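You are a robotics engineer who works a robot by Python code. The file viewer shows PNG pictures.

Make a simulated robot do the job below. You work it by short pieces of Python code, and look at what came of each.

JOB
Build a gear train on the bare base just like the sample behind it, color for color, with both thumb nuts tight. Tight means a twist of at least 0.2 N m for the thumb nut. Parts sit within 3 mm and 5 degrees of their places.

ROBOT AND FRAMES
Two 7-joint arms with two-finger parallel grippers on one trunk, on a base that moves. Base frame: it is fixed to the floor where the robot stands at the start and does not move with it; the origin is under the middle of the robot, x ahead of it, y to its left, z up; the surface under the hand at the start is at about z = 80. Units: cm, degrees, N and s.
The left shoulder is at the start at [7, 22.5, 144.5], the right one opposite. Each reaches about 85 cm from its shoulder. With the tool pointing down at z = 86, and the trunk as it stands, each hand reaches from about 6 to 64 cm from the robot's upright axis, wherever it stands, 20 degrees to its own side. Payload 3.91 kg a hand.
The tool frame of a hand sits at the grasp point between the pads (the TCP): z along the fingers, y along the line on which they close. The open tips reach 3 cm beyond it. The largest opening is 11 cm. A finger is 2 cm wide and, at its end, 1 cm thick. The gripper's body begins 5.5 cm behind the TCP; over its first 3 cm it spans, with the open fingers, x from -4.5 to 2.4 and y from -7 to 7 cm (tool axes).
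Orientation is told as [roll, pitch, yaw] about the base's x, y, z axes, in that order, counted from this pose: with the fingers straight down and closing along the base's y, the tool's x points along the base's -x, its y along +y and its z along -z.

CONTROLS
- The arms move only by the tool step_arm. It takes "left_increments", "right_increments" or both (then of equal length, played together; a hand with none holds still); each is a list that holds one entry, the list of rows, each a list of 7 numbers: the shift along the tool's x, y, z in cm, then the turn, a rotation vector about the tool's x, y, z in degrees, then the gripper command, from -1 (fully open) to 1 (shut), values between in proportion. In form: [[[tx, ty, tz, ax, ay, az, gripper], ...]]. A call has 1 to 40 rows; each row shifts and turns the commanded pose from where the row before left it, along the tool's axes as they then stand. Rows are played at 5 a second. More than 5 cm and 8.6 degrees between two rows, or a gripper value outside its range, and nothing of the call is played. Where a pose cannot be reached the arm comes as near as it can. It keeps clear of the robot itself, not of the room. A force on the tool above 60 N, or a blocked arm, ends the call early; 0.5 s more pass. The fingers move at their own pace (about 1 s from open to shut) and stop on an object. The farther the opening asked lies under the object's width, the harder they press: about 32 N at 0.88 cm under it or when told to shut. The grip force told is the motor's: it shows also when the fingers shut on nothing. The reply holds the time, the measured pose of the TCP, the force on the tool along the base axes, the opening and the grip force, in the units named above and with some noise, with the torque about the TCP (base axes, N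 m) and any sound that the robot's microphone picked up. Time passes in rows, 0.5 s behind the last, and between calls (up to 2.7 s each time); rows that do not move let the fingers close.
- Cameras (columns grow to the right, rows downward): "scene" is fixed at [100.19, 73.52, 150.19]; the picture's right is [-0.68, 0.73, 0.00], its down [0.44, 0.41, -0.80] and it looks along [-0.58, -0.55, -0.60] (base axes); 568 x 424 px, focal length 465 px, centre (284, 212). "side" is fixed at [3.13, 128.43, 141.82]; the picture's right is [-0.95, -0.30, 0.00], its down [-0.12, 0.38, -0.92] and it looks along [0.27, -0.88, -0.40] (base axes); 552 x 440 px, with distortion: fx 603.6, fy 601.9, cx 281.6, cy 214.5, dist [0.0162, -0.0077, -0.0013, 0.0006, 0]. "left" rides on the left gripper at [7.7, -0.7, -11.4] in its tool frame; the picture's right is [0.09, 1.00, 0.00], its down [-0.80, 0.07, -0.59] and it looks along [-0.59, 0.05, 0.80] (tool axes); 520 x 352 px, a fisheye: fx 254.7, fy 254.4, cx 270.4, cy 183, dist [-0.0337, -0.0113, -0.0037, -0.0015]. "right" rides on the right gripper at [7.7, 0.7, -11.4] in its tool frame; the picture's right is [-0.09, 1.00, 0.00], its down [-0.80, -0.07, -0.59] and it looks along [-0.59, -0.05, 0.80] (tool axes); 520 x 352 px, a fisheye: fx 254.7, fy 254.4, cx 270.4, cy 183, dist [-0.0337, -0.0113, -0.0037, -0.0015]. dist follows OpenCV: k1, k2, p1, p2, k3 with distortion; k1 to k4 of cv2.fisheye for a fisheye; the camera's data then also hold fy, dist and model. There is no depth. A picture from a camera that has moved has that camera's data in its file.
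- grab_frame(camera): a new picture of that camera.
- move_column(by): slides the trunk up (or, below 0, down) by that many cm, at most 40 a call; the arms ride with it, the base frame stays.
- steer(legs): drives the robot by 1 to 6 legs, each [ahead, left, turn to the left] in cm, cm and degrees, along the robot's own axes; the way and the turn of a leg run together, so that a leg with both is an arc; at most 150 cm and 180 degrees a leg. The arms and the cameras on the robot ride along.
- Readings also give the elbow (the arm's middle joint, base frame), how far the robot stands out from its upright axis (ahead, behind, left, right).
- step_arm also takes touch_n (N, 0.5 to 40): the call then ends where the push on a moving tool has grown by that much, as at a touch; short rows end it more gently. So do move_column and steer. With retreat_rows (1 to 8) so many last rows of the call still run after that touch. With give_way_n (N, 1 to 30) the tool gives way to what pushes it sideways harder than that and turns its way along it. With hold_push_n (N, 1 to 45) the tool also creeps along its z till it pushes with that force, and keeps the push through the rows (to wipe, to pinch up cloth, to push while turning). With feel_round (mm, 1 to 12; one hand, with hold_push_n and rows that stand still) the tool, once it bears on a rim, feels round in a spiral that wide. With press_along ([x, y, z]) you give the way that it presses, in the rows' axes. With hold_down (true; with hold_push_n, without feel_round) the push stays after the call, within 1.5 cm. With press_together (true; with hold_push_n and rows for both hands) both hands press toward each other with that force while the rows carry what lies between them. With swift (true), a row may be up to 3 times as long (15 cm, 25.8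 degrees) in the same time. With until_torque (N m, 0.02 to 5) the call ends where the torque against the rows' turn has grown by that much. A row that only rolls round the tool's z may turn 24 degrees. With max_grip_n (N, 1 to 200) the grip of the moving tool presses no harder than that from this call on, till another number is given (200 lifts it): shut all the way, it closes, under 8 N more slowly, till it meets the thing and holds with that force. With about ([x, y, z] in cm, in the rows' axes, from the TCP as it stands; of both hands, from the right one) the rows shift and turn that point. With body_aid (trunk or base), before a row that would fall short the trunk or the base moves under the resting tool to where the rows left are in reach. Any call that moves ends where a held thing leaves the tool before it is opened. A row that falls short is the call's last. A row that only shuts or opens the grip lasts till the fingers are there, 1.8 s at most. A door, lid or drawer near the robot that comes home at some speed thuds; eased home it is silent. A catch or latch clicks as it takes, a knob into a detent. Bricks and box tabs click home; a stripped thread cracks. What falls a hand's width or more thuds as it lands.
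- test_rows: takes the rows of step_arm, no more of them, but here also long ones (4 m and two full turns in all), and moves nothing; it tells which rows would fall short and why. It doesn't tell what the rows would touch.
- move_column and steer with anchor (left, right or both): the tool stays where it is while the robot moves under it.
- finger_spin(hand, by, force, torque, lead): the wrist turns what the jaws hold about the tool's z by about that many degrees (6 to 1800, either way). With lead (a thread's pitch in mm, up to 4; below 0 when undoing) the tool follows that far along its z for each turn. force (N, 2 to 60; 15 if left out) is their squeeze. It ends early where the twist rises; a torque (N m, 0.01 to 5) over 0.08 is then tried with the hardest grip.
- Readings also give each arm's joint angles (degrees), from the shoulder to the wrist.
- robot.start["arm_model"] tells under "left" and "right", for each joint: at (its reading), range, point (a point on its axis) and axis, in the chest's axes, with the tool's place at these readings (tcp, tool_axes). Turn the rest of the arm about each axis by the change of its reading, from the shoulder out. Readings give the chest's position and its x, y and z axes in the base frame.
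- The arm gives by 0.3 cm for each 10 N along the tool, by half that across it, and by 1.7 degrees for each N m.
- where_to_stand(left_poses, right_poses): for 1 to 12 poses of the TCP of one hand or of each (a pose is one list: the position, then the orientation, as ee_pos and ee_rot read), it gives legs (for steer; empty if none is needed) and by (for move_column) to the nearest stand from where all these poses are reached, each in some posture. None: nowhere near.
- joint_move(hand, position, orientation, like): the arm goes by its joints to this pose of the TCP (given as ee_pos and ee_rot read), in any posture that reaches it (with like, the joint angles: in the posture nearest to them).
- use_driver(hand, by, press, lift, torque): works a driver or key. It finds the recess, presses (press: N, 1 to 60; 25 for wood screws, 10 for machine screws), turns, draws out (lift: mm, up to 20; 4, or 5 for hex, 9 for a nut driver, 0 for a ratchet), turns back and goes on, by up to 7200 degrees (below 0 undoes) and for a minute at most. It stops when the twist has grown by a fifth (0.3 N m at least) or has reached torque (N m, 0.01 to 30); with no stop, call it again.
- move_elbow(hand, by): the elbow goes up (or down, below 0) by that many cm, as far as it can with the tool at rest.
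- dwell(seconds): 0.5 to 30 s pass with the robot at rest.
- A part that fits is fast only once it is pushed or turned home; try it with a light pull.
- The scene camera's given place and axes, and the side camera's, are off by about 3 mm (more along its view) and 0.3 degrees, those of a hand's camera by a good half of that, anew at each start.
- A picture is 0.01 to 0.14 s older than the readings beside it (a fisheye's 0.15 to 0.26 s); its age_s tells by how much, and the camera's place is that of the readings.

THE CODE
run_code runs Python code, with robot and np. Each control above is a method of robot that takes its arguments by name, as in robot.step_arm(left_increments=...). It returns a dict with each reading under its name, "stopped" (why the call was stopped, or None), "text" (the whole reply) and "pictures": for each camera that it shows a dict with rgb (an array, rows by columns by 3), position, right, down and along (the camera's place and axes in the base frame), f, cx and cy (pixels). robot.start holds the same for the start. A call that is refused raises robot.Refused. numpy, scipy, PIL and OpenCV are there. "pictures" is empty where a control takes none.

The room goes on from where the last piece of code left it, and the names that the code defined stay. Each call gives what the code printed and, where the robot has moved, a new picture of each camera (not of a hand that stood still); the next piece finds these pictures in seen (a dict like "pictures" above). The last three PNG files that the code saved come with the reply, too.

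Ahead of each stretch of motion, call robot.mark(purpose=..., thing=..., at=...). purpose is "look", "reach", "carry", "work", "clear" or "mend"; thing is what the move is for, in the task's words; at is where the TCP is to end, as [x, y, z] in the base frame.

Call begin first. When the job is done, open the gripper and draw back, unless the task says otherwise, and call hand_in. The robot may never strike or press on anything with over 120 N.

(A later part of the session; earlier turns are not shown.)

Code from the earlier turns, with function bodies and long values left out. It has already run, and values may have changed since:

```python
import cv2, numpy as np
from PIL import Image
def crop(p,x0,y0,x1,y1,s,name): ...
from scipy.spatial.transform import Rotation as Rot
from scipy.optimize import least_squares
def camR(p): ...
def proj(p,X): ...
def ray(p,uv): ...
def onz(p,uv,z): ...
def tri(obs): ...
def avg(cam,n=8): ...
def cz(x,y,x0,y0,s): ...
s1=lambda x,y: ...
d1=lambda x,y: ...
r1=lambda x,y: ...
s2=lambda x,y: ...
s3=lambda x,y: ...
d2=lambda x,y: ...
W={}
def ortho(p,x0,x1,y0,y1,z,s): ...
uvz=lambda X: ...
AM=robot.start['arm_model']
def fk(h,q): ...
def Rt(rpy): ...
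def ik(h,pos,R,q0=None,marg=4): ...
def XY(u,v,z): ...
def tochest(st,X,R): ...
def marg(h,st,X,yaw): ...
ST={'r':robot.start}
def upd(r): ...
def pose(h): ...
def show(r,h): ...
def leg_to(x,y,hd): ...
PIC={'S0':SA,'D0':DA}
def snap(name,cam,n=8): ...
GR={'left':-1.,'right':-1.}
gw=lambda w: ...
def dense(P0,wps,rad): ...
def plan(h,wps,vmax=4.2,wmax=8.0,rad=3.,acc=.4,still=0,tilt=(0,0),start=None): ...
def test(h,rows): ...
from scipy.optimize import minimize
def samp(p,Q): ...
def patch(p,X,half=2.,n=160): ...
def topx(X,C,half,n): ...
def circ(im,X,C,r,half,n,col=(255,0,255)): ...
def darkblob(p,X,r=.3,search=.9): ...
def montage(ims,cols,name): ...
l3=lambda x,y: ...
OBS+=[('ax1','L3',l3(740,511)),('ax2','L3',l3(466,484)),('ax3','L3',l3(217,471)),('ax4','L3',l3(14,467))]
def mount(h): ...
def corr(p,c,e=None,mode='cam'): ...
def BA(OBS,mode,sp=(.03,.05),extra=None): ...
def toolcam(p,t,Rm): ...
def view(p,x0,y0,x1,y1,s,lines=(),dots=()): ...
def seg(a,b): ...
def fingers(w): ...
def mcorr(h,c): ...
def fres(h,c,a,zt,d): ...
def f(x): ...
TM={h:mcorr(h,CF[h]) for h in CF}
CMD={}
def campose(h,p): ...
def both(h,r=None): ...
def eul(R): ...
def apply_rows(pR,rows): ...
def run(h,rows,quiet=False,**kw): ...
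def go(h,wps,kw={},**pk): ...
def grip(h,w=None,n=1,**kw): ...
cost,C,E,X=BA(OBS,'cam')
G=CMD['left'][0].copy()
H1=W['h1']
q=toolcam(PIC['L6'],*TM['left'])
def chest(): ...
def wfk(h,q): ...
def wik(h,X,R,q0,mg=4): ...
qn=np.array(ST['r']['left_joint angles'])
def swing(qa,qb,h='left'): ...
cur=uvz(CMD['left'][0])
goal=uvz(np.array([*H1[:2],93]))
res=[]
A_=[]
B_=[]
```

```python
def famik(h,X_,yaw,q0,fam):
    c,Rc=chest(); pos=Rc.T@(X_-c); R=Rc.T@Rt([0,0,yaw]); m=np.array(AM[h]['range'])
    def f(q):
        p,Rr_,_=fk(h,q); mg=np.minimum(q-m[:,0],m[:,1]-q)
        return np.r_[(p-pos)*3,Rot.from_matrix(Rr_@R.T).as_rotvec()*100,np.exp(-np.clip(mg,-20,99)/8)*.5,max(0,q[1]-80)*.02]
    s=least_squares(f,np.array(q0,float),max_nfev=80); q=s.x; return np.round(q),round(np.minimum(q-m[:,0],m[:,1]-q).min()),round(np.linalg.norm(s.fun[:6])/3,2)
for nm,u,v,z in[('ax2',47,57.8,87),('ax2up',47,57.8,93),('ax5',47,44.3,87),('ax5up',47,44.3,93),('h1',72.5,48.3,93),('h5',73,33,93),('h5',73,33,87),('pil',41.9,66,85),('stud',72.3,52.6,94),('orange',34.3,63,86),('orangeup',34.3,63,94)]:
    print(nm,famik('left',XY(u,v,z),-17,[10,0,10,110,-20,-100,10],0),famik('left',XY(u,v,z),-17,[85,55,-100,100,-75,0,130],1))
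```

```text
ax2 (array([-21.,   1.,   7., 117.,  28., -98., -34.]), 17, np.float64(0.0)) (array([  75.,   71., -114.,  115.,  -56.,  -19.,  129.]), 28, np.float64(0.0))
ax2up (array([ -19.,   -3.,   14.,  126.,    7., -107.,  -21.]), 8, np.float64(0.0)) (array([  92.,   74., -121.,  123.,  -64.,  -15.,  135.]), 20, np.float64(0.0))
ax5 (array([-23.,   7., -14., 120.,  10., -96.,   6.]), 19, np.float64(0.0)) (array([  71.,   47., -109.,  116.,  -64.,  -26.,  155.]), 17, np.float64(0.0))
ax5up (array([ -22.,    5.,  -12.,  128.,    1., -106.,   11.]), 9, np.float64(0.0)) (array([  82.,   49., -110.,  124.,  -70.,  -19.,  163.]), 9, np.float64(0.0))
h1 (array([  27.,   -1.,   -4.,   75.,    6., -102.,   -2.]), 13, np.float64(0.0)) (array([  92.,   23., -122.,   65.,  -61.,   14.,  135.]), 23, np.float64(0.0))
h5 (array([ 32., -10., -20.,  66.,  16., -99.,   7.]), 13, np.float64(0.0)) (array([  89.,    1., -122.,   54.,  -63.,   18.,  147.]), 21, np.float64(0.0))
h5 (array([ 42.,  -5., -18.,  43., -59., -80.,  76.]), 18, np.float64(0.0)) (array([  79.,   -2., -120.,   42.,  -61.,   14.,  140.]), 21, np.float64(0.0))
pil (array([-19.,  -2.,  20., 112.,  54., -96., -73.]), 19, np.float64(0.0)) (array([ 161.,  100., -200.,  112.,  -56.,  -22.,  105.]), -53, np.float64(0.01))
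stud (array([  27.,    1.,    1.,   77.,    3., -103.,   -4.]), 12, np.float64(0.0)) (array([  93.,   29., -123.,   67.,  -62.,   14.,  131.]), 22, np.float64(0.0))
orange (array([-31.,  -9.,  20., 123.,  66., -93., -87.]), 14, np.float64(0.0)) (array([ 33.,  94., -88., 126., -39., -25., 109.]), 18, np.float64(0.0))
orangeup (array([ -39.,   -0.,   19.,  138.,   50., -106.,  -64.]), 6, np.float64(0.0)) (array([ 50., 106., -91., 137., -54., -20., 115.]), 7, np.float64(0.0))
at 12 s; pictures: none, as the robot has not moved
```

```python
res=[]
for a in[(50,64,98),(50,66,99),(48,68,98),(52,68,98),(46,68,98),(46,72,98)]:
    qa,e=wik('left',XY(*a),Rt([0,0,-17]),[-45,110,12,105,-55,0,115])
    for b in[(44,54,97),(48,56,97),(50,60,97),(52,62,97),(54,66,97),(50,54,97)]:
        qb,e2=wik('left',XY(*b),Rt([0,0,-17]),[-15,-10,20,125,-17,-109,-7],3)
        dv,sink,um,tl,T_=swing(qa,qb)
        tr=[wfk('left',qa+(qb-qa)*t) for t in np.linspace(0,1,21)]
        tip=min((x[0]+x[1][:,2]*6.8)[2] for x in tr); cam=min((x[0]+x[1]@np.array([9,0,-11]))[2] for x in tr); tu=max(uvz(x[0]+x[1][:,2]*6.8)[0] for x in tr)
        if e<.1 and e2<.1 and dv<19: print(a,b,np.round(qb),'dev',round(dv),'sink',round(sink,1),'tilt',round(tl),'tip z',round(tip,1),'tip u',round(tu),'cam z',round(cam),'elb',round(min(x[2][3][2] for x in tr)))
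```

```text
(50, 64, 98) (44, 54, 97) [ -23.  -12.   15.  137.  -12. -112.   -7.] dev 7 sink 0.4 tilt 41 tip z 89.9 tip u 61 cam z 101 elb 104
(50, 66, 99) (44, 54, 97) [ -23.  -12.   15.  137.  -12. -112.   -7.] dev 8 sink 0.3 tilt 41 tip z 90.0 tip u 61 cam z 101 elb 104
(48, 68, 98) (44, 54, 97) [ -23.  -12.   15.  137.  -12. -112.   -7.] dev 8 sink 1.3 tilt 37 tip z 89.3 tip u 59 cam z 101 elb 104
(52, 68, 98) (44, 54, 97) [ -23.  -12.   15.  137.  -12. -112.   -7.] dev 5 sink 1.4 tilt 39 tip z 89.3 tip u 60 cam z 100 elb 104
(46, 68, 98) (44, 54, 97) [ -23.  -12.   15.  137.  -12. -112.   -7.] dev 15 sink 1.4 tilt 44 tip z 89.1 tip u 64 cam z 101 elb 104
(46, 72, 98) (44, 54, 97) [ -23.  -12.   15.  137.  -12. -112.   -7.] dev 16 sink 2.9 tilt 43 tip z 87.8 tip u 65 cam z 99 elb 104
at 12 s; pictures: none, as the robot has not moved
```

```python
a=XY(50,64,98); b=XY(44,54,97)
robot.mark(purpose='mend',thing='first axle (arm posture at its joint limit)',at=b.tolist())
rows=plan('left',[(*a,-17)],start=CMD['left']); print(test('left',rows))
r=run('left',rows)
qa=np.array(r['left_joint angles']); qb,e2=wik('left',b,Rt([0,0,-17]),[-15,-10,20,125,-17,-109,-7],3); print(swing(qa,qb)[:4])
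try:
    r=upd(robot.joint_move(hand='left',position=b.tolist(),orientation=[0,0,-17],like=qb.tolist())); show(r,'left')
    CMD['left']=(b.copy(),Rt([0,0,-17])); print(both('left')[0]-b)
except robot.Refused as e: print('refused',e)
```

```text
every row is in reach
t=14.1 left pos [68.57, 43.58, 98.15] rot [-0.2, 0.3, -17.0] F [0.3, -0.4, -0.6] T [-0.01, -0.03, 0.02] w 0.7 g 31.9 q [-37.2, 117.8, 6.8, 120.4, -50.5, 3.5, 132.6] stop: None
   > left joints allow a turn about the tool's z of: [310.0, -40.0]
   cmd [68.57 43.52 98.  ] [  0.   0. -17.] read-cmd [-0.    0.06  0.15] cam-cmd [ 0.02 -0.09  0.05] [ -0.14   0.27 -16.92]
(np.float64(8.676518922221096), np.float64(0.020961407541648214), np.float64(58.11245593238692), np.float64(42.88098077220579))
refused it found no way there; nothing moved
at 14 s; pictures: scene, left, side
```

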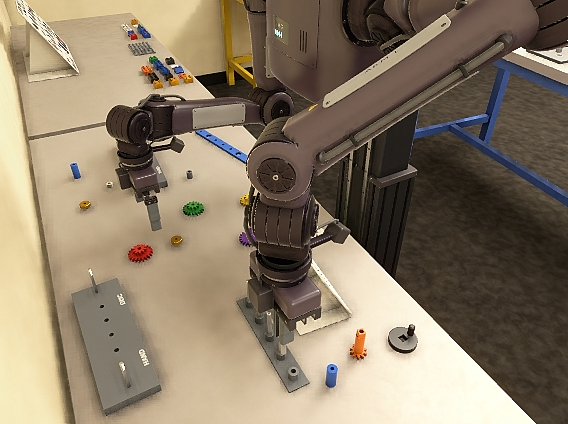

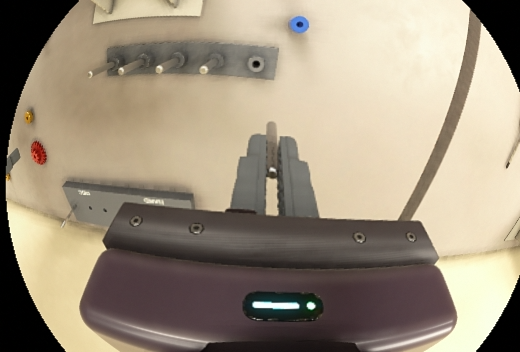

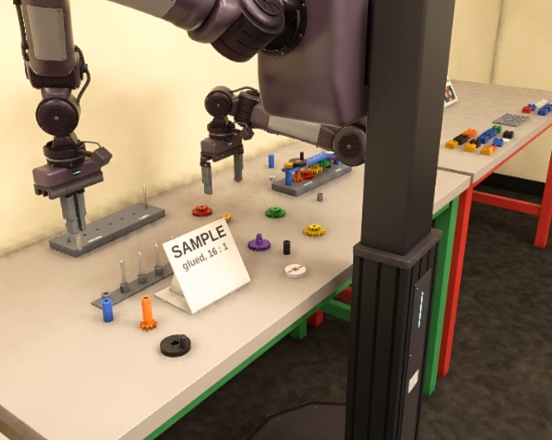

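```python
snap('L7','left',8)
qa=np.array(ST['r']['left_joint angles']); res=[]
def ikfix(h,X_,yaw,q0,j,val):
    c,Rc=chest(); pos=Rc.T@(X_-c); R=Rc.T@Rt([0,0,yaw]); m=np.array(AM[h]['range'])
    def f(q):
        p,Rr_,_=fk(h,q); return np.r_[(p-pos),Rot.from_matrix(Rr_@R.T).as_rotvec()*30,(q[j]-val)*.3]
    s=least_squares(f,np.clip(np.array(q0,float),m[:,0]+3,m[:,1]-3),bounds=(m[:,0]+2,m[:,1]-2),max_nfev=50); return s.x,np.linalg.norm(s.fun)
for b in[(46,52,94),(50,50,94),(52,56,94),(54,62,94),(50,62,94),(54,68,94),(50,70,94),(54,76,95)]:
    for q2 in(-5,5,15,30):
        qb,e=ikfix('left',XY(*b),-17,[-10,q2,5,115,-10,-105,0],1,q2)
        if e>.1: continue
        dv,sink,um,tl,T_=swing(qa,qb)
        tr=[wfk('left',qa+(qb-qa)*t) for t in np.linspace(0,1,21)]
        tips=np.array([uvz(x[0]+x[1][:,2]*6.8) for x in tr])
        print(b,np.round(qb),'dev',round(dv),'sink',round(sink,1),'tilt',round(tl),'lowest tip',tips[tips[:,2].argmin()].round(1),'tip umax',round(tips[:,0].max()))
```

```text
(46, 52, 94) [ -24.   -5.    7.  131.   -5. -107.   -4.] dev 8 sink 0.2 tilt 41 lowest tip [47.8 55.4 87.1] tip umax 62
(46, 52, 94) [ -24.    5.   -0.  131.   15. -107.  -12.] dev 9 sink 0.1 tilt 45 lowest tip [47.8 55.8 87.1] tip umax 64
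(46, 52, 94) [ -22.   15.   -8.  130.   35. -109.  -21.] dev 11 sink 0.0 tilt 50 lowest tip [46.  52.  87.2] tip umax 65
(50, 50, 94) [ -16.   -5.    5.  125.  -11. -109.    4.] dev 9 sink 0.5 tilt 41 lowest tip [51.5 53.7 86.8] tip umax 63
(50, 50, 94) [ -16.    5.   -4.  125.   12. -109.   -6.] dev 10 sink 0.4 tilt 45 lowest tip [51.5 54.1 86.9] tip umax 65
(50, 50, 94) [ -13.   15.  -13.  124.   34. -111.  -16.] dev 12 sink 0.2 tilt 51 lowest tip [51.5 54.7 87. ] tip umax 67
(52, 56, 94) [  -9.   -5.   14.  120.   -7. -110.   -8.] dev 14 sink 0.0 tilt 48 lowest tip [52.  56.  87.2] tip umax 67
(52, 56, 94) [ -10.    5.    5.  119.   17. -110.  -20.] dev 15 sink 0.0 tilt 52 lowest tip [52.  56.  87.2] tip umax 68
(52, 56, 94) [  -9.   15.   -4.  118.   40. -112.  -31.] dev 17 sink 0.0 tilt 57 lowest tip [52.  56.  87.2] tip umax 70
(54, 62, 94) [  -1.   -5.   25.  112.  -12. -110.  -14.] dev 20 sink 0.0 tilt 53 lowest tip [54.  62.  87.2] tip umax 70
(54, 62, 94) [  -4.    5.   14.  112.   17. -110.  -29.] dev 21 sink 0.0 tilt 58 lowest tip [54.  62.  87.2] tip umax 71
(54, 62, 94) [  -4.   15.    4.  111.   42. -113.  -43.] dev 22 sink 0.0 tilt 63 lowest tip [54.  62.  87.2] tip umax 73
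(50, 62, 94) [  -8.   -5.   24.  119.   -3. -110.  -22.] dev 18 sink 0.0 tilt 54 lowest tip [50.  62.  87.2] tip umax 69
(50, 62, 94) [ -11.    5.   14.  119.   22. -111.  -34.] dev 19 sink 0.0 tilt 58 lowest tip [50.  62.  87.2] tip umax 70
(50, 62, 94) [ -12.   15.    6.  117.   44. -113.  -44.] dev 20 sink 0.0 tilt 62 lowest tip [50.  62.  87.2] tip umax 72
(54, 68, 94) [   7.   -5.   38.  106.  -24. -111.  -15.] dev 23 sink 0.0 tilt 57 lowest tip [54.  68.  87.2] tip umax 72
(54, 68, 94) [   1.    5.   24.  107.   13. -110.  -36.] dev 23 sink 0.0 tilt 62 lowest tip [54.  68.  87.2] tip umax 73
(54, 68, 94) [  -1.   15.   13.  105.   42. -113.  -52.] dev 25 sink 0.0 tilt 67 lowest tip [54.  68.  87.2] tip umax 74
(50, 70, 94) [   2.   -5.   41.  111.  -15. -110.  -27.] dev 25 sink 0.0 tilt 60 lowest tip [50.  70.  87.2] tip umax 72
(50, 70, 94) [  -4.    5.   28.  111.   19. -111.  -45.] dev 25 sink 0.0 tilt 64 lowest tip [50.  70.  87.2] tip umax 73
(54, 76, 95) [  11.    5.   41.   98.  -11. -110.  -31.] dev 27 sink 0.0 tilt 64 lowest tip [54.  76.  88.2] tip umax 74
(54, 76, 95) [   6.   15.   26.   97.   31. -111.  -57.] dev 27 sink 0.0 tilt 71 lowest tip [54.  76.  88.2] tip umax 76
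at 14 s; pictures: none, as the robot has not moved
```

```python
b=XY(59,56,98)
qb,e=ikfix('left',b,-17,[85,55,-100,100,-72,0,133],4,-70); dv,sink,um,tl,T_=swing(qa,qb); print(np.round(qb),e,dv,sink,um,tl)
assert e<.1 and sink<3.5 and dv<12
robot.mark(purpose='mend',thing='first axle (arm posture at its joint limit)',at=b.tolist())
try:
    r=upd(robot.joint_move(hand='left',position=b.tolist(),orientation=[0,0,-17],like=qb.tolist())); show(r,'left')
    CMD['left']=(b.copy(),Rt([0,0,-17])); print(both('left')[0]-b)
    print(test('left',plan('left',[(H1[0],H1[1],93.5,-17),(H1[0],H1[1],87,-17)],start=CMD['left'])))
except robot.Refused as e: print('refused',e)
```

```text
[  98.   57. -116.  104.  -70.   -0.  136.] 2.85432105382106e-13 5.8617760159048835 4.442421028761785 59.003206915202895 17.454017069047104
Traceback (most recent call last):
  File "code25", line 4, in <module>
    assert e<.1 and sink<3.5 and dv<12
           ^^^^^^^^^^^^^^^^^^^^^^^^^^^
AssertionError
at 14 s; pictures: none, as the robot has not moved
```

```python
b=XY(59,56,100)
qb,e=ikfix('left',b,-17,[85,55,-100,100,-72,0,133],4,-76); dv,sink,um,tl,T_=swing(qa,qb); print(np.round(qb),e,dv,sink,um,tl,T_[:,2].min())
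assert e<.1 and T_[:,2].min()>94.8 and dv<12
robot.mark(purpose='mend',thing='first axle (arm posture at its joint limit)',at=b.tolist())
try:
    r=upd(robot.joint_move(hand='left',position=b.tolist(),orientation=[0,0,-17],like=qb.tolist())); show(r,'left')
    CMD['left']=(b.copy(),Rt([0,0,-17])); print(both('left')[0]-b)
    print(test('left',plan('left',[(H1[0],H1[1],93.5,-17),(H1[0],H1[1],87,-17)],start=CMD['left'])))
except robot.Refused as e: print('refused',e)
```

```text
[  95.   59. -108.  105.  -76.   -1.  136.] 1.8185698073848072e-13 5.7302531968282455 3.2776520534148403 59.0031740238987 15.420112978016649 95.04632724261737
t=19.4 left pos [74.35, 33.0, 99.95] rot [0.3, -0.1, -17.1] F [0.3, 0.0, 0.6] T [-0.02, 0.03, 0.0] w 0.7 g 32.2 q [98.7, 58.2, -112.2, 106.8, -74.5, -0.2, 137.7] stop: None
[-0.01 -0.27 -0.12]
every row is in reach
at 19 s; pictures: scene, left, side
```

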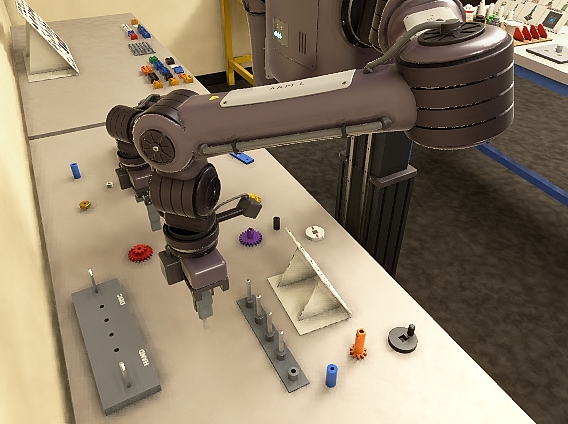

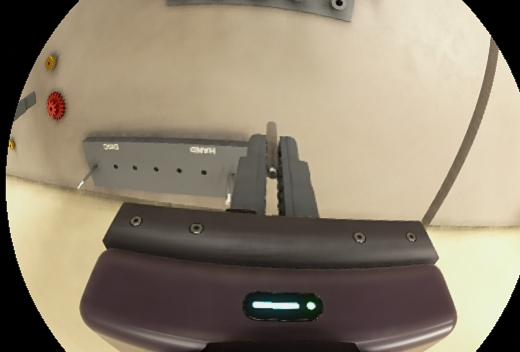

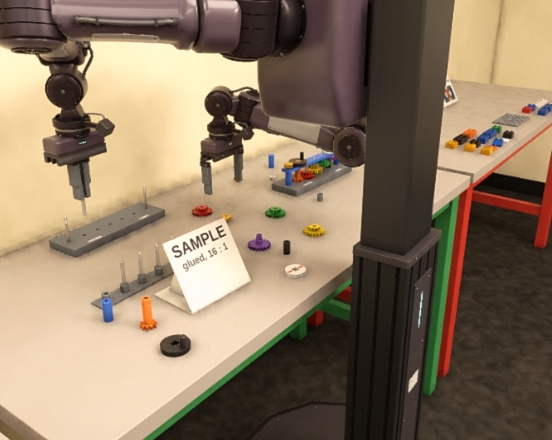

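```python
snap('L8','left',8)
robot.mark(purpose='carry',thing='first axle',at=[float(H1[0]),float(H1[1]),87.2])
v_=XY(70.5,48.6,94.5)
r=go('left',[(*v_,-17),(H1[0],H1[1],91.2,-17)],rad=3,still=2,vmax=3.5,acc=.3)
snap('L9','left',12); q=toolcam(PIC['L9'],*TM['left'])
Image.fromarray(view(q,130,50,370,200,5.5,[seg([0,0,0],[0,0,9.2])])).save('a.png')
```

```text
t=22.2 left pos [84.17, 21.14, 91.22] rot [0.0, 0.1, -17.0] F [0.1, 0.4, -0.6] T [0.0, 0.0, 0.0] w 0.7 g 32.1 q [84.9, 25.1, -112.7, 63.8, -65.4, 6.3, 131.1] stop: None
   > left joints allow a turn about the tool's z of: [320.0, -50.0]
   cmd [84.09 21.12 91.2 ] [  0.   0. -17.] read-cmd [0.08 0.02 0.02] cam-cmd [-0.04 -0.24  0.03] [  0.03   0.22 -16.88]
at 22 s; pictures: scene, left, side, a.png
```

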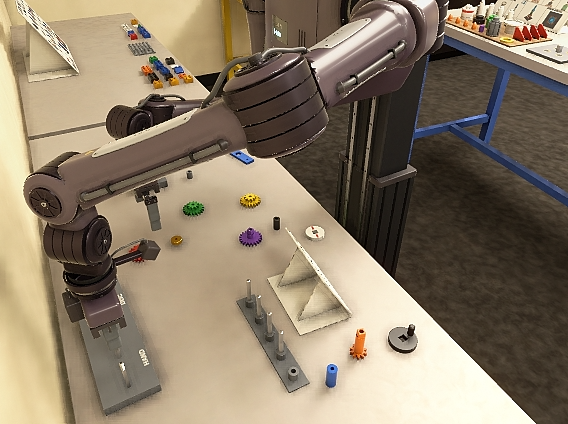

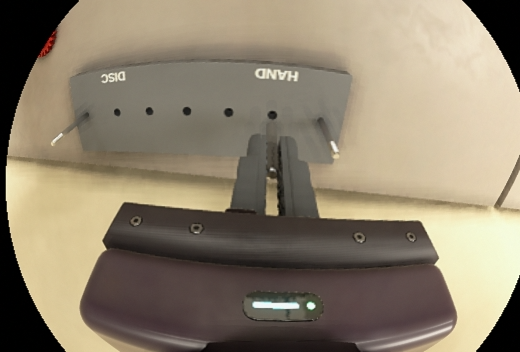

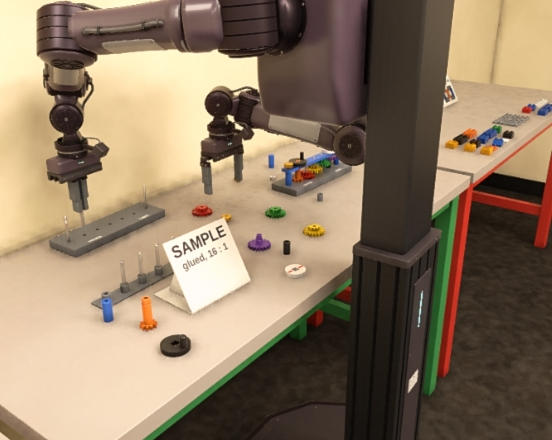

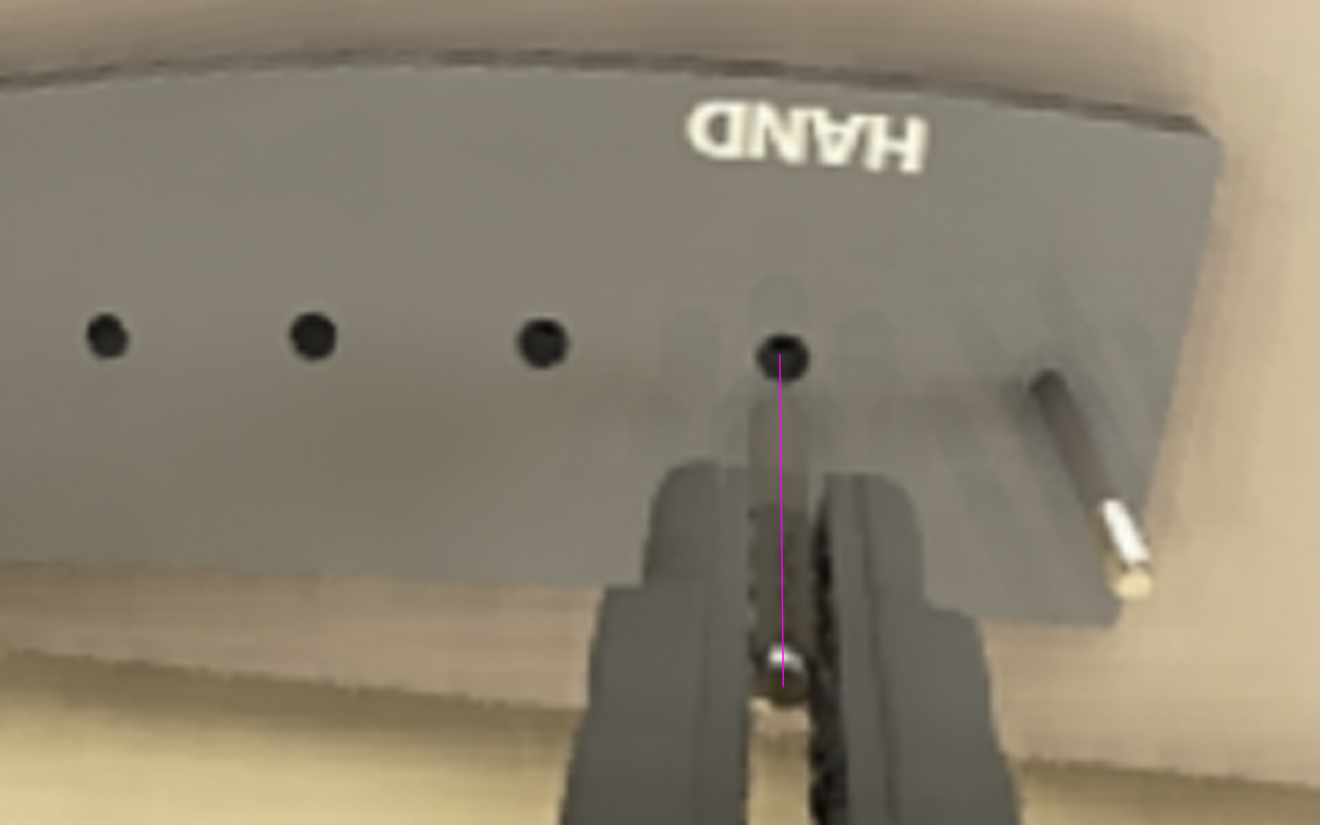

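```python
def wcam(p,h=None,pR=None):
    """picture with camera pose from a tool pose and the calibrated mount"""
    h=h or p['cam']; pos,R=pR if pR is not None else (p['tcp'],p['Rtool']); t,Rm=TM[h]
    q={k:p[k] for k in p if k not in('position','right','down','along')}; q['position']=pos+R@t; q['right'],q['down'],q['along']=Rm@R.T; return q
def fitcirc(p,X,r0,search=.3,sign=0,arc=None,rfree=.1,ch=None,dr=None):
    th=np.linspace(0,2*np.pi,72,endpoint=False) if arc is None else np.radians(np.concatenate([np.linspace(a,b,30) for a,b in arc]))
    e=np.stack([np.cos(th),np.sin(th),0*th],1); pix=np.linalg.norm(np.array(X)-p['position'])/p['f']; d=dr or pix*.8
    def sc(x):
        C=np.array([x[0],x[1],X[2]]); a=samp(p,np.stack([C+e*(x[2]+d),C+e*(x[2]-d)])); g=a[0]-a[1]
        if ch is not None: g=g@np.array(ch,float); return -np.mean(np.sign(g)*np.sqrt(abs(g)))
        g=np.linalg.norm(g,axis=1) if sign==0 else np.maximum(sign*g.mean(1),0); return -np.mean(np.sqrt(g))
    gs=np.arange(-search,search+1e-6,max(pix*.8,search/7)); best=min(((sc([X[0]+a,X[1]+b,r0]),a,b) for a in gs for b in gs))
    x0=np.array([X[0]+best[1],X[1]+best[2],r0])
    s=minimize(lambda x:sc(x)+max(0,abs(x[2]-r0)-rfree)*200,x0,method='Nelder-Mead',options=dict(initial_simplex=np.vstack([x0,x0+np.eye(3)*.04]),xatol=1e-3,fatol=1e-3))
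    return np.array([s.x[0],s.x[1],X[2]]),s.x[2],-s.fun
q=wcam(PIC['L9'],pR=CMD['left']); hs=[]
for i in range(1,6):
    Cc,rr,sc_=fitcirc(q,np.r_[W[f'h{i}'][:2],82.0],.4,sign=1); hs.append(Cc); print(i,np.round(Cc,3).tolist(),round(rr,3),round(sc_,1))
print(np.round(np.linalg.norm(np.diff(hs,axis=0),axis=1),3).tolist())
q6=toolcam(PIC['L6'],*TM['left'])
def ring(C,r,n=40): t=np.linspace(0,2*np.pi,n); return np.array(C)+np.stack([r*np.cos(t),r*np.sin(t),0*t],1)
Ct,rt,_=fitcirc(q6,[0,0,6.7],.38,arc=[(-100,100)],sign=1); print('tip',Ct,rt)
Cu,ru,_=fitcirc(toolcam(PIC['L4'],*TM['left']),[0,0,0.05],.28,arc=[(90,270)]); print('top',Cu,ru)
Image.fromarray(view(q6,250,110,295,190,13,[ring(Ct,rt),ring([0,0,0.1],.28)])).save('a.png')
```

```text
1 [84.172, 21.166, 82.0] 0.399 8.2
2 [83.082, 17.544, 82.0] 0.403 8.4
3 [81.975, 13.914, 82.0] 0.399 8.8
4 [80.874, 10.286, 82.0] 0.395 8.6
5 [79.779, 6.663, 82.0] 0.4 8.5
[3.782, 3.795, 3.792, 3.785]
tip [-0.03 -0.03  6.7 ] 0.3921430104204744
top [0.04 0.11 0.05] 0.2992943330579413
at 22 s; pictures: a.png
```

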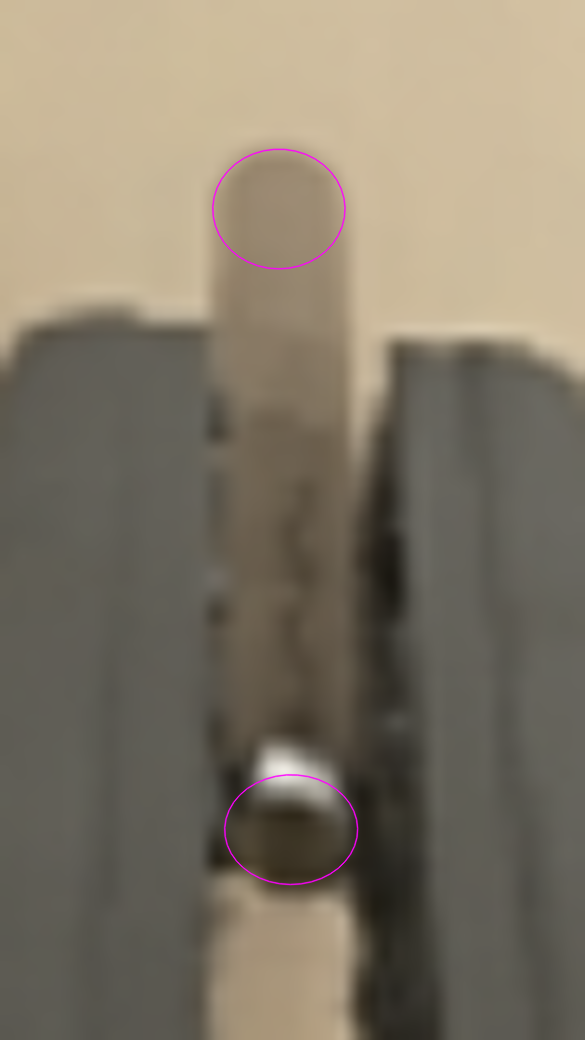

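```python
T1=np.array([84.17,21.20])
rows=plan('left',[(*T1,89.8,-17),(*T1,86.8,-17)],start=CMD['left'],vmax=.4,rad=.5,acc=.6)
r=run('left',rows,touch_n=6)
```

```text
t=24.6 left pos [84.23, 21.34, 88.65] rot [0.1, 0.0, -17.0] F [0.2, 0.5, -0.8] T [0.0, 0.0, 0.02] w 0.7 g 32.1 q [81.9, 23.8, -113.0, 60.2, -63.3, 5.9, 129.5] stop: stopped in row 9 (left hand): the force on the tool changed by as much as was asked; the commanded pose now lies on the row's line, as far along as the tool got
   > left joints allow a turn about the tool's z of: [320.0, -50.0]
   > stopped in row 9 (left hand): the force on the tool changed by as much as was asked; the commanded pose now lies on the row's line, as far along as the tool got
   cmd [84.17 21.2  86.8 ] [  0.   0. -17.] read-cmd [0.06 0.14 1.85] cam-cmd [ 0.06 -0.01  1.9 ] [  0.16   0.16 -16.89]
at 25 s; pictures: scene, left, side
```

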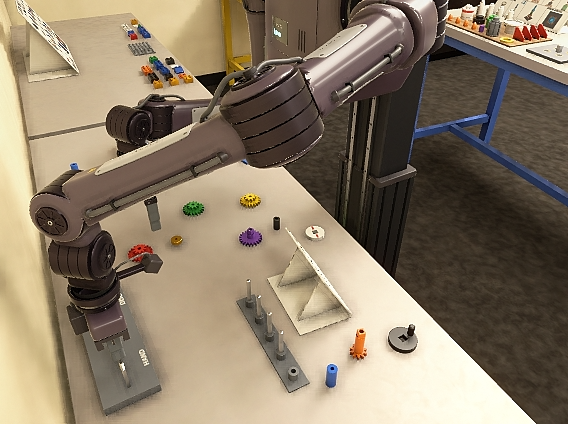

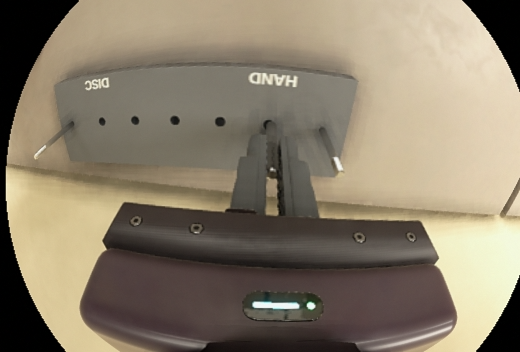

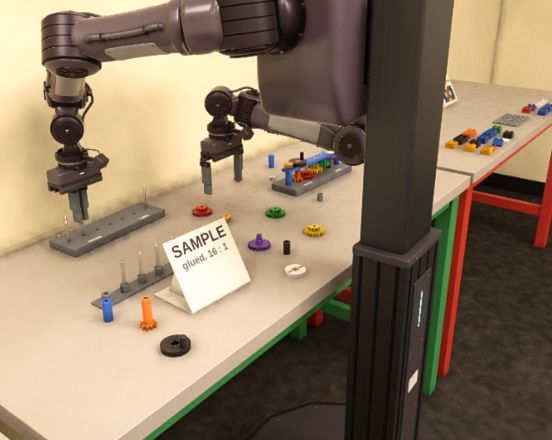

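```python
snap('L10','left',12); q=toolcam(PIC['L10'],*TM['left']); hs=[]
for i in range(2,6):
    Cc,rr,sc_=fitcirc(q,[0,-3.79*(i-1),6.75],.4,search=.5,sign=1); hs.append(Cc); print(i,np.round(Cc,3).tolist(),round(rr,3),round(sc_,1))
print(np.round(np.linalg.norm(np.diff(hs,axis=0),axis=1),3).tolist())
A_=np.polyfit([2,3,4,5],np.array(hs),1); h1=A_[0]+A_[1]; print('h1',np.round(h1,3).tolist())
Image.fromarray(view(q,245,105,305,190,12,[ring(h1,.4)])).save('a.png')
q9=toolcam(PIC['L9'],*TM['left']); print(fitcirc(q9,[0,0,9.2],.4,sign=1))
```

```text
2 [0.036, -4.033, 6.75] 0.404 8.2
3 [0.024, -7.798, 6.75] 0.401 8.5
4 [0.01, -11.592, 6.75] 0.397 8.4
5 [0.014, -15.366, 6.75] 0.399 8.3
[3.765, 3.794, 3.774]
h1 [0.041, -0.249, 6.75]
(array([-0.07,  0.06,  9.2 ]), np.float64(0.39931091991589296), np.float64(8.239297558895293))
at 25 s; pictures: a.png
```

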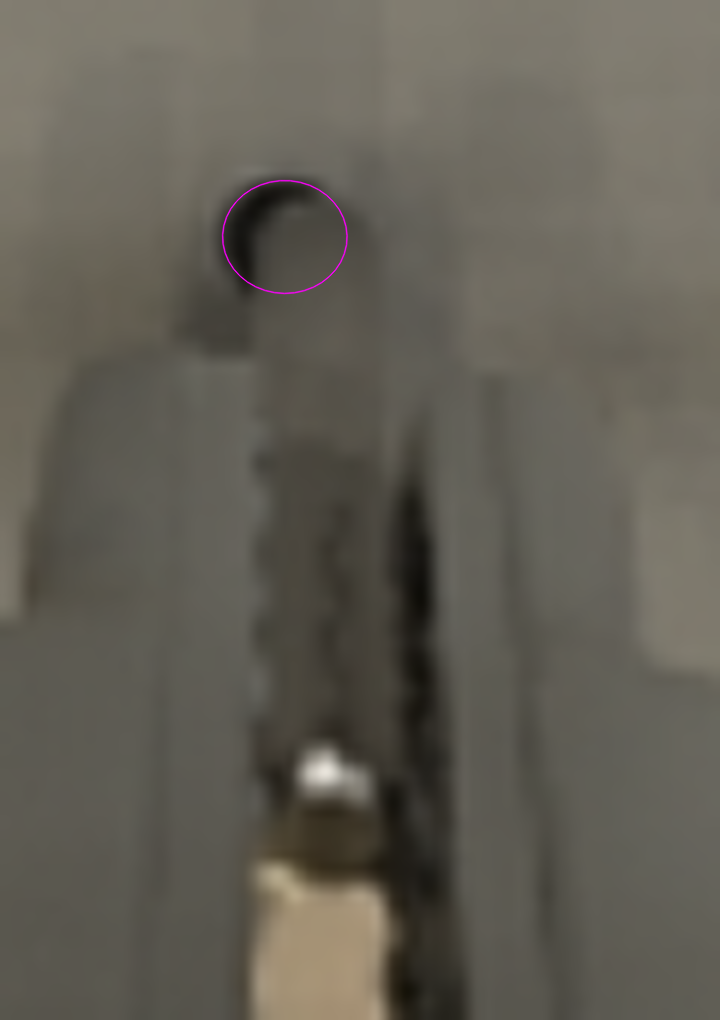

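```python
g=GR['left']
rows=[[0.07,-0.22,-0.05,0,0,0,g],[0,0,0,0,0,0,g]]+[[0,0,.2,0,0,0,g]]*10
r=run('left',rows,touch_n=10)
snap('L11','left',8); q=toolcam(PIC['L11'],*TM['left']); Image.fromarray(view(q,245,105,305,190,10)).save('a.png')
```

```text
t=27.4 left pos [84.05, 21.05, 87.16] rot [0.2, -0.1, -16.9] F [1.9, 1.6, 8.6] T [0.1, -0.09, 0.01] w 0.7 g 32.1 q [79.8, 22.3, -113.1, 57.6, -61.8, 5.4, 128.9] stop: None
   > left joints allow a turn about the tool's z of: [320.0, -60.0]
   cmd [84.09 21.   86.75] [  0.16   0.16 -16.89] read-cmd [-0.04  0.05  0.41] cam-cmd [ 0.02 -0.    0.43] [  0.16  -0.23 -16.85]
at 27 s; pictures: scene, left, side, a.png
```

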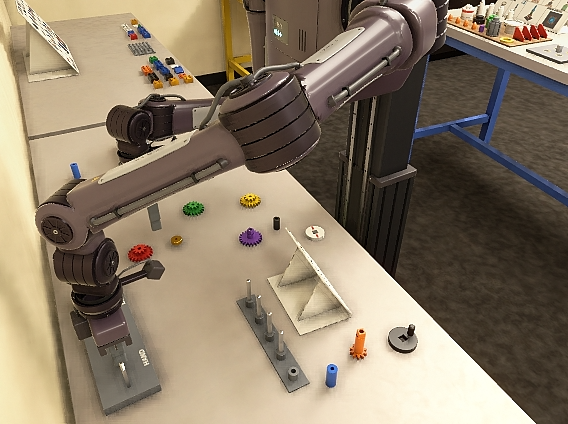

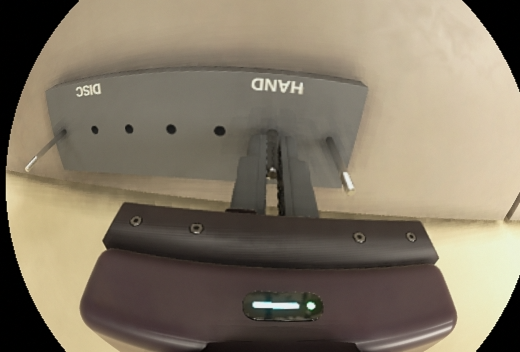

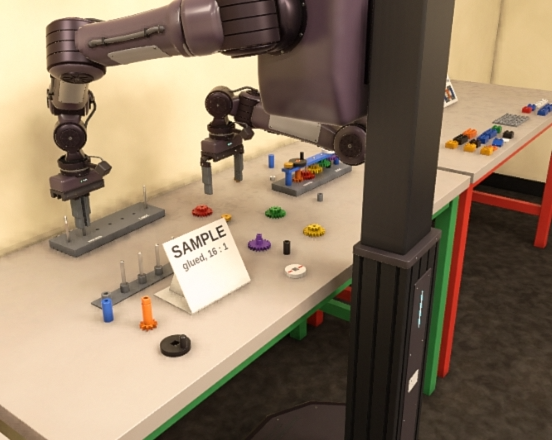

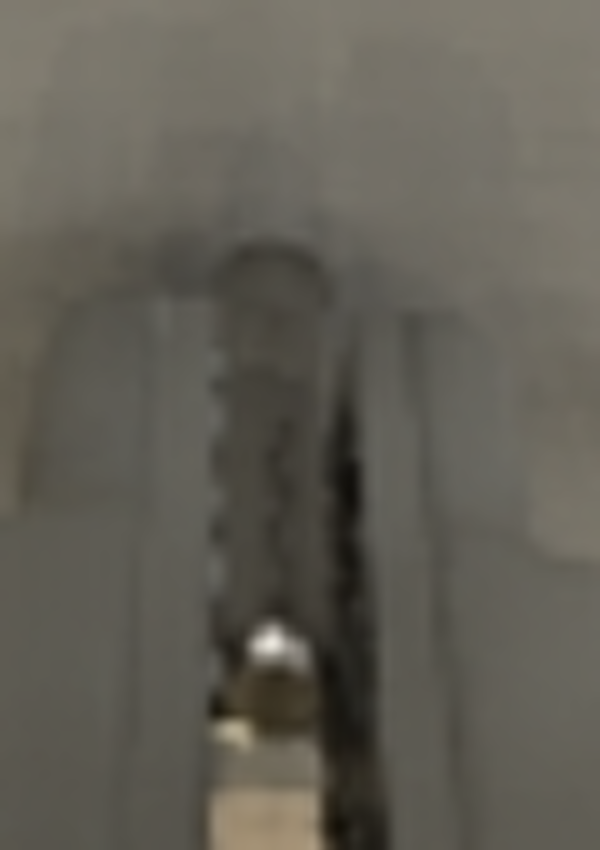

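```python
cc=lambda k:corr(PIC[k],C[PIC[k]['cam']],E.get(k))
r2=lambda x,y:cz(x,y,10,0,5)
print(tri([(cc('R0'),r1(416,431)),(cc('R1'),r2(178,510)),(cc('D0'),d1(565,226))]))
print(tri([(cc('R0'),r1(317,410)),(cc('R1'),r2(123,535)),(cc('D0'),d1(607,206)),(cc('S0'),s1(421,189))]))
robot.mark(purpose='work',thing='first axle',at=[84.1,21.0,87.1])
r=run('left',[[0,0,.15,0,0,0,g]]*3+[[0,0,0,0,0,0,g]]*2,touch_n=15)
```

```text
(array([ 44.23, -35.77,  87.17]), [array([-0.4, -0.9]), array([ 0.2, -0.1]), array([-0.4, -0.2])])
(array([ 42.83, -39.11,  87.37]), [array([ 0.2, -0.6]), array([ 0.2, -0.3]), array([ 0. , -0.4]), array([-0.3,  0.1])])
t=28.6 left pos [84.05, 21.04, 87.16] rot [0.2, -0.1, -16.9] F [-0.2, 3.4, 18.3] T [0.17, -0.04, 0.01] w 0.7 g 32.3 q [79.6, 21.9, -113.2, 56.8, -61.9, 5.7, 128.6] stop: None
   > left joints allow a turn about the tool's z of: [320.0, -60.0]
   cmd [84.09 21.   86.3 ] [  0.16   0.16 -16.89] read-cmd [-0.04  0.04  0.86] cam-cmd [ 0.03 -0.01  0.88] [  0.2   -0.17 -16.78]
at 29 s; pictures: scene, side
```

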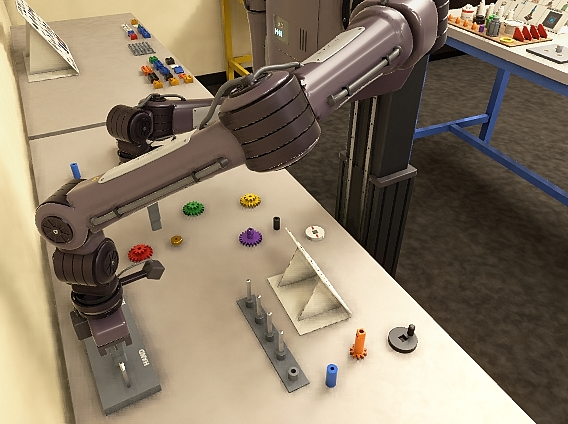

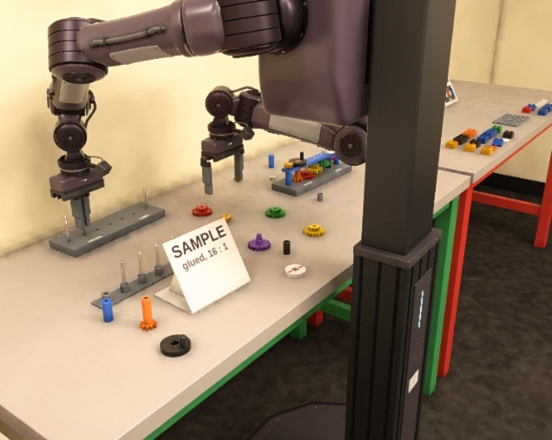

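```python
def WC(k):
    p=PIC[k] if isinstance(k,str) else k; return wcam(p,pR=campose(p['cam'],p))
ims=[];AX={}
for i in range(1,6):
    o=[]
    for k in('L3','L4','L7'):
        q=WC(k); X0=np.r_[W[f'ax{i}'][:2]+[0.02,-.12],87.05]
        uv=proj(q,X0)[0]
        # bright cap centroid
        n=81; im=patch(q,X0,.9,n).astype(float); Cc,rr,sc_=fitcirc(q,X0,.34,search=.3,sign=-1,rfree=.05)
        im=patch(q,X0,.9,160); circ(im,X0,Cc,rr,.9,160); ims.append(im); o.append(Cc)
    print(i,[np.round(x[:2],2).tolist() for x in o])
montage(ims,6,'a.png')
```

```text
1 [[64.9, 42.52], [64.85, 42.57], [64.69, 42.99]]
2 [[63.49, 38.25], [63.42, 38.4], [63.48, 38.27]]
3 [[62.05, 34.01], [62.03, 34.23], [62.01, 34.09]]
4 [[60.59, 29.76], [60.6, 30.07], [60.53, 29.9]]
5 [[59.16, 25.56], [59.18, 25.97], [59.09, 25.73]]
at 29 s; pictures: a.png
```

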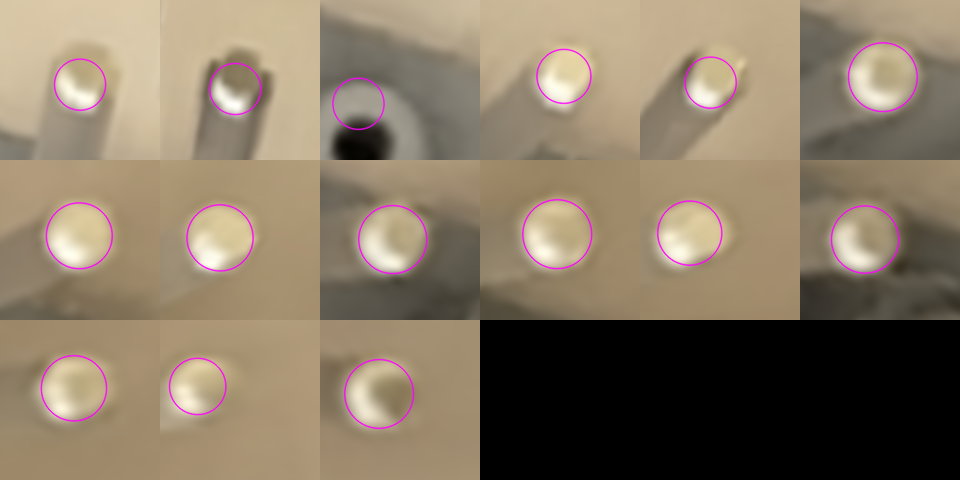

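```python
AX={i:np.array([64.97,42.52])+(i-1)*4.5*np.array([-.326,-.9454]) for i in range(1,6)}
hd_=np.array([-1.098,-3.626])*3.8/3.7886
HO={i:np.array([84.11,20.99])+(i-1)*hd_ for i in range(1,6)}
def release(h,w,unload=0.):
    rows=[]
    if unload: rows.append([0,0,-unload,0,0,0,GR[h]])
    rows.append([0,0,0,0,0,0,gw(w)])
    return run(h,rows,quiet=True)
def to_axle(i,unload):
    p0=both('left')[0]
    robot.mark(purpose='clear',thing='axle',at=[float(p0[0]),float(p0[1]),91.])
    release('left',2.2,unload)
    robot.mark(purpose='reach',thing=f'axle {i}',at=[*AX[i].tolist(),87.1])
    p0=CMD['left'][0]
    rows=plan('left',[(p0[0],p0[1],93,-17),(*AX[i],93,-17),(*AX[i],87.1,-17)],start=CMD['left'],vmax=3.8,acc=.3,rad=[3,3],still=1)
    r=run('left',rows)
    p=snap(f'La{i}','left',8); q=toolcam(p,*TM['left'])
    Image.fromarray(view(q,235,100,315,190,9,[seg([0,0,0.05],[0,0,5.2]),ring([0,0,.17],.4)])).save('a.png')
to_axle(2,.75)
```

```text
t=32.5 left pos [63.32, 38.44, 87.04] rot [-0.2, 0.2, -16.9] F [-0.4, -0.2, 0.5] T [0.0, 0.02, 0.03] w 2.19 g 0.1 q [77.7, 69.6, -118.2, 115.1, -54.4, -19.6, 130.3] stop: None
   > left joints allow a turn about the tool's z of: [310.0, -40.0]
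   cmd [63.5  38.27 87.1 ] [  0.   0. -17.] read-cmd [-0.18  0.17 -0.06] cam-cmd [-0.09  0.17 -0.13] [ -0.27   0.15 -16.75]
at 32 s; pictures: scene, left, side, a.png
```

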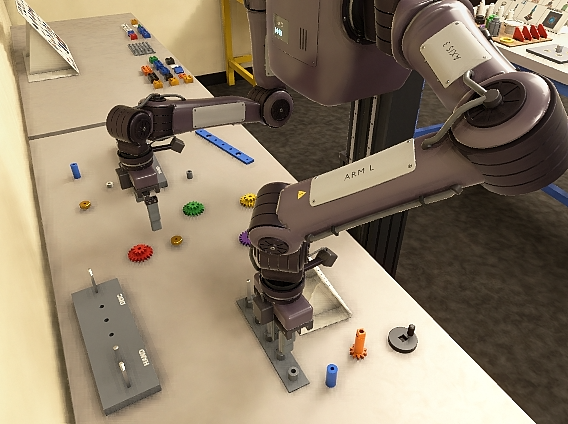

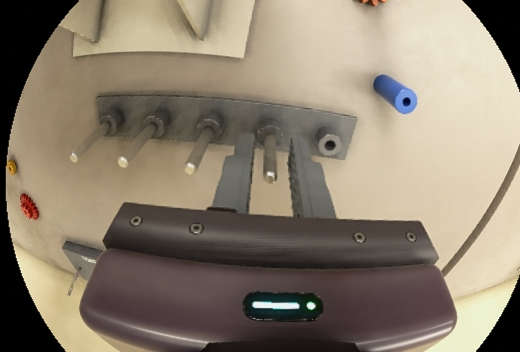

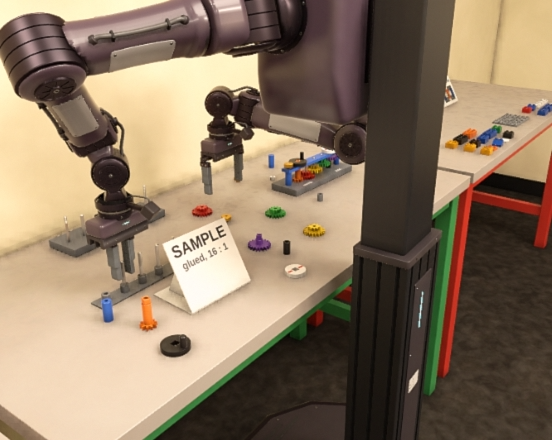

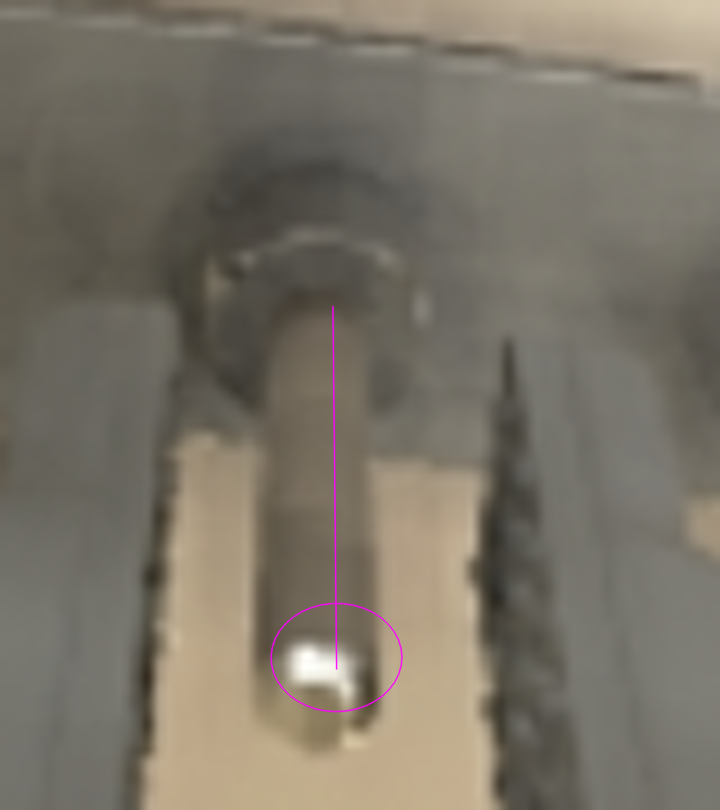

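```python
def axle_carry(i):
    r=grip('left'); snap(f'Lg{i}','left',6)
    G=CMD['left'][0].copy()
    robot.mark(purpose='carry',thing=f'axle {i}',at=[*HO[i].tolist(),87.2])
    rows=plan('left',[(G[0],G[1],93.5,-17),(*HO[i],93.5,-17),(*HO[i],90.6,-17)],start=CMD['left'],rad=[2.6,3],vmax=3.5,acc=.3)
    rows+=[[0,0,.5,0,0,0,1.],[0,0,.35,0,0,0,1.],[0,0,.2,0,0,0,1.],[0,0,.1,0,0,0,1.]]
    r=run('left',rows); axle_look(i,f'Lh{i}')
def axle_look(i,nm):
    p=snap(nm,'left',10); q=toolcam(p,*TM['left']); pc,Rc=campose('left',p); zt=pc[2]-81.95; hs=[];js=[]
    for j in range(1,6):
        if j==i or j<i: continue
        X0=Rc.T@(np.r_[HO[j],81.95]-pc); Cc,rr,sc_=fitcirc(q,[X0[0],X0[1],zt],.4,search=.3,sign=1); print(j,np.round(Cc,3).tolist(),round(rr,3),round(sc_,1),'pred',np.round(X0,3).tolist())
    X0=Rc.T@(np.r_[HO[i],81.95]-pc); Cc,rr,sc_=fitcirc(q,[X0[0],X0[1],zt],.4,search=.25,sign=1,arc=[(-70,70)],rfree=.005); print('own',np.round(Cc,3).tolist(),rr,sc_,'pred',np.round(X0,3).tolist())
    Image.fromarray(np.hstack([view(q,250,105,295,190,12,[ring(Cc,.4)]),view(q,250,105,295,190,12)])).save('a.png')
axle_carry(2)
```

```text
t=33.8 left pos [63.38, 38.39, 86.97] rot [-0.1, -0.1, -17.2] F [-1.7, 2.0, -0.3] T [0.1, 0.08, 0.03] w 0.68 g 32.4 q [77.6, 69.6, -118.2, 115.3, -54.4, -20.0, 130.1] stop: None
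   > left joints allow a turn about the tool's z of: [310.0, -40.0]
   cmd [63.5  38.27 87.1 ] [  0.   0. -17.] read-cmd [-0.12  0.12 -0.13] cam-cmd [ 0.01 -0.06 -0.02] [ -0.11  -0.08 -17.14]
t=38.0 left pos [82.91, 17.31, 89.47] rot [-0.2, -0.2, -17.2] F [-0.1, -0.6, -0.4] T [0.01, -0.01, 0.03] w 0.68 g 32.0 q [81.7, 19.6, -111.5, 60.0, -64.5, 4.7, 132.8] stop: None
   > left joints allow a turn about the tool's z of: [320.0, -50.0]
   cmd [83.01 17.35 89.45] [  0.   0. -17.] read-cmd [-0.1  -0.04  0.02] cam-cmd [-0.02 -0.11 -0.04] [ -0.24  -0.15 -17.01]
3 [-0.044, -3.536, 7.464] 0.399 8.3 pred [0.025, -3.66, 7.479]
4 [-0.077, -7.292, 7.464] 0.402 8.3 pred [0.013, -7.46, 7.495]
5 [-0.098, -11.071, 7.464] 0.401 8.6 pred [0.002, -11.26, 7.511]
own [-0.015, 0.239, 7.464] 0.39705845826999087 8.325922844159113 pred [0.036, 0.14, 7.463]
at 38 s; pictures: scene, left, side, a.png
```

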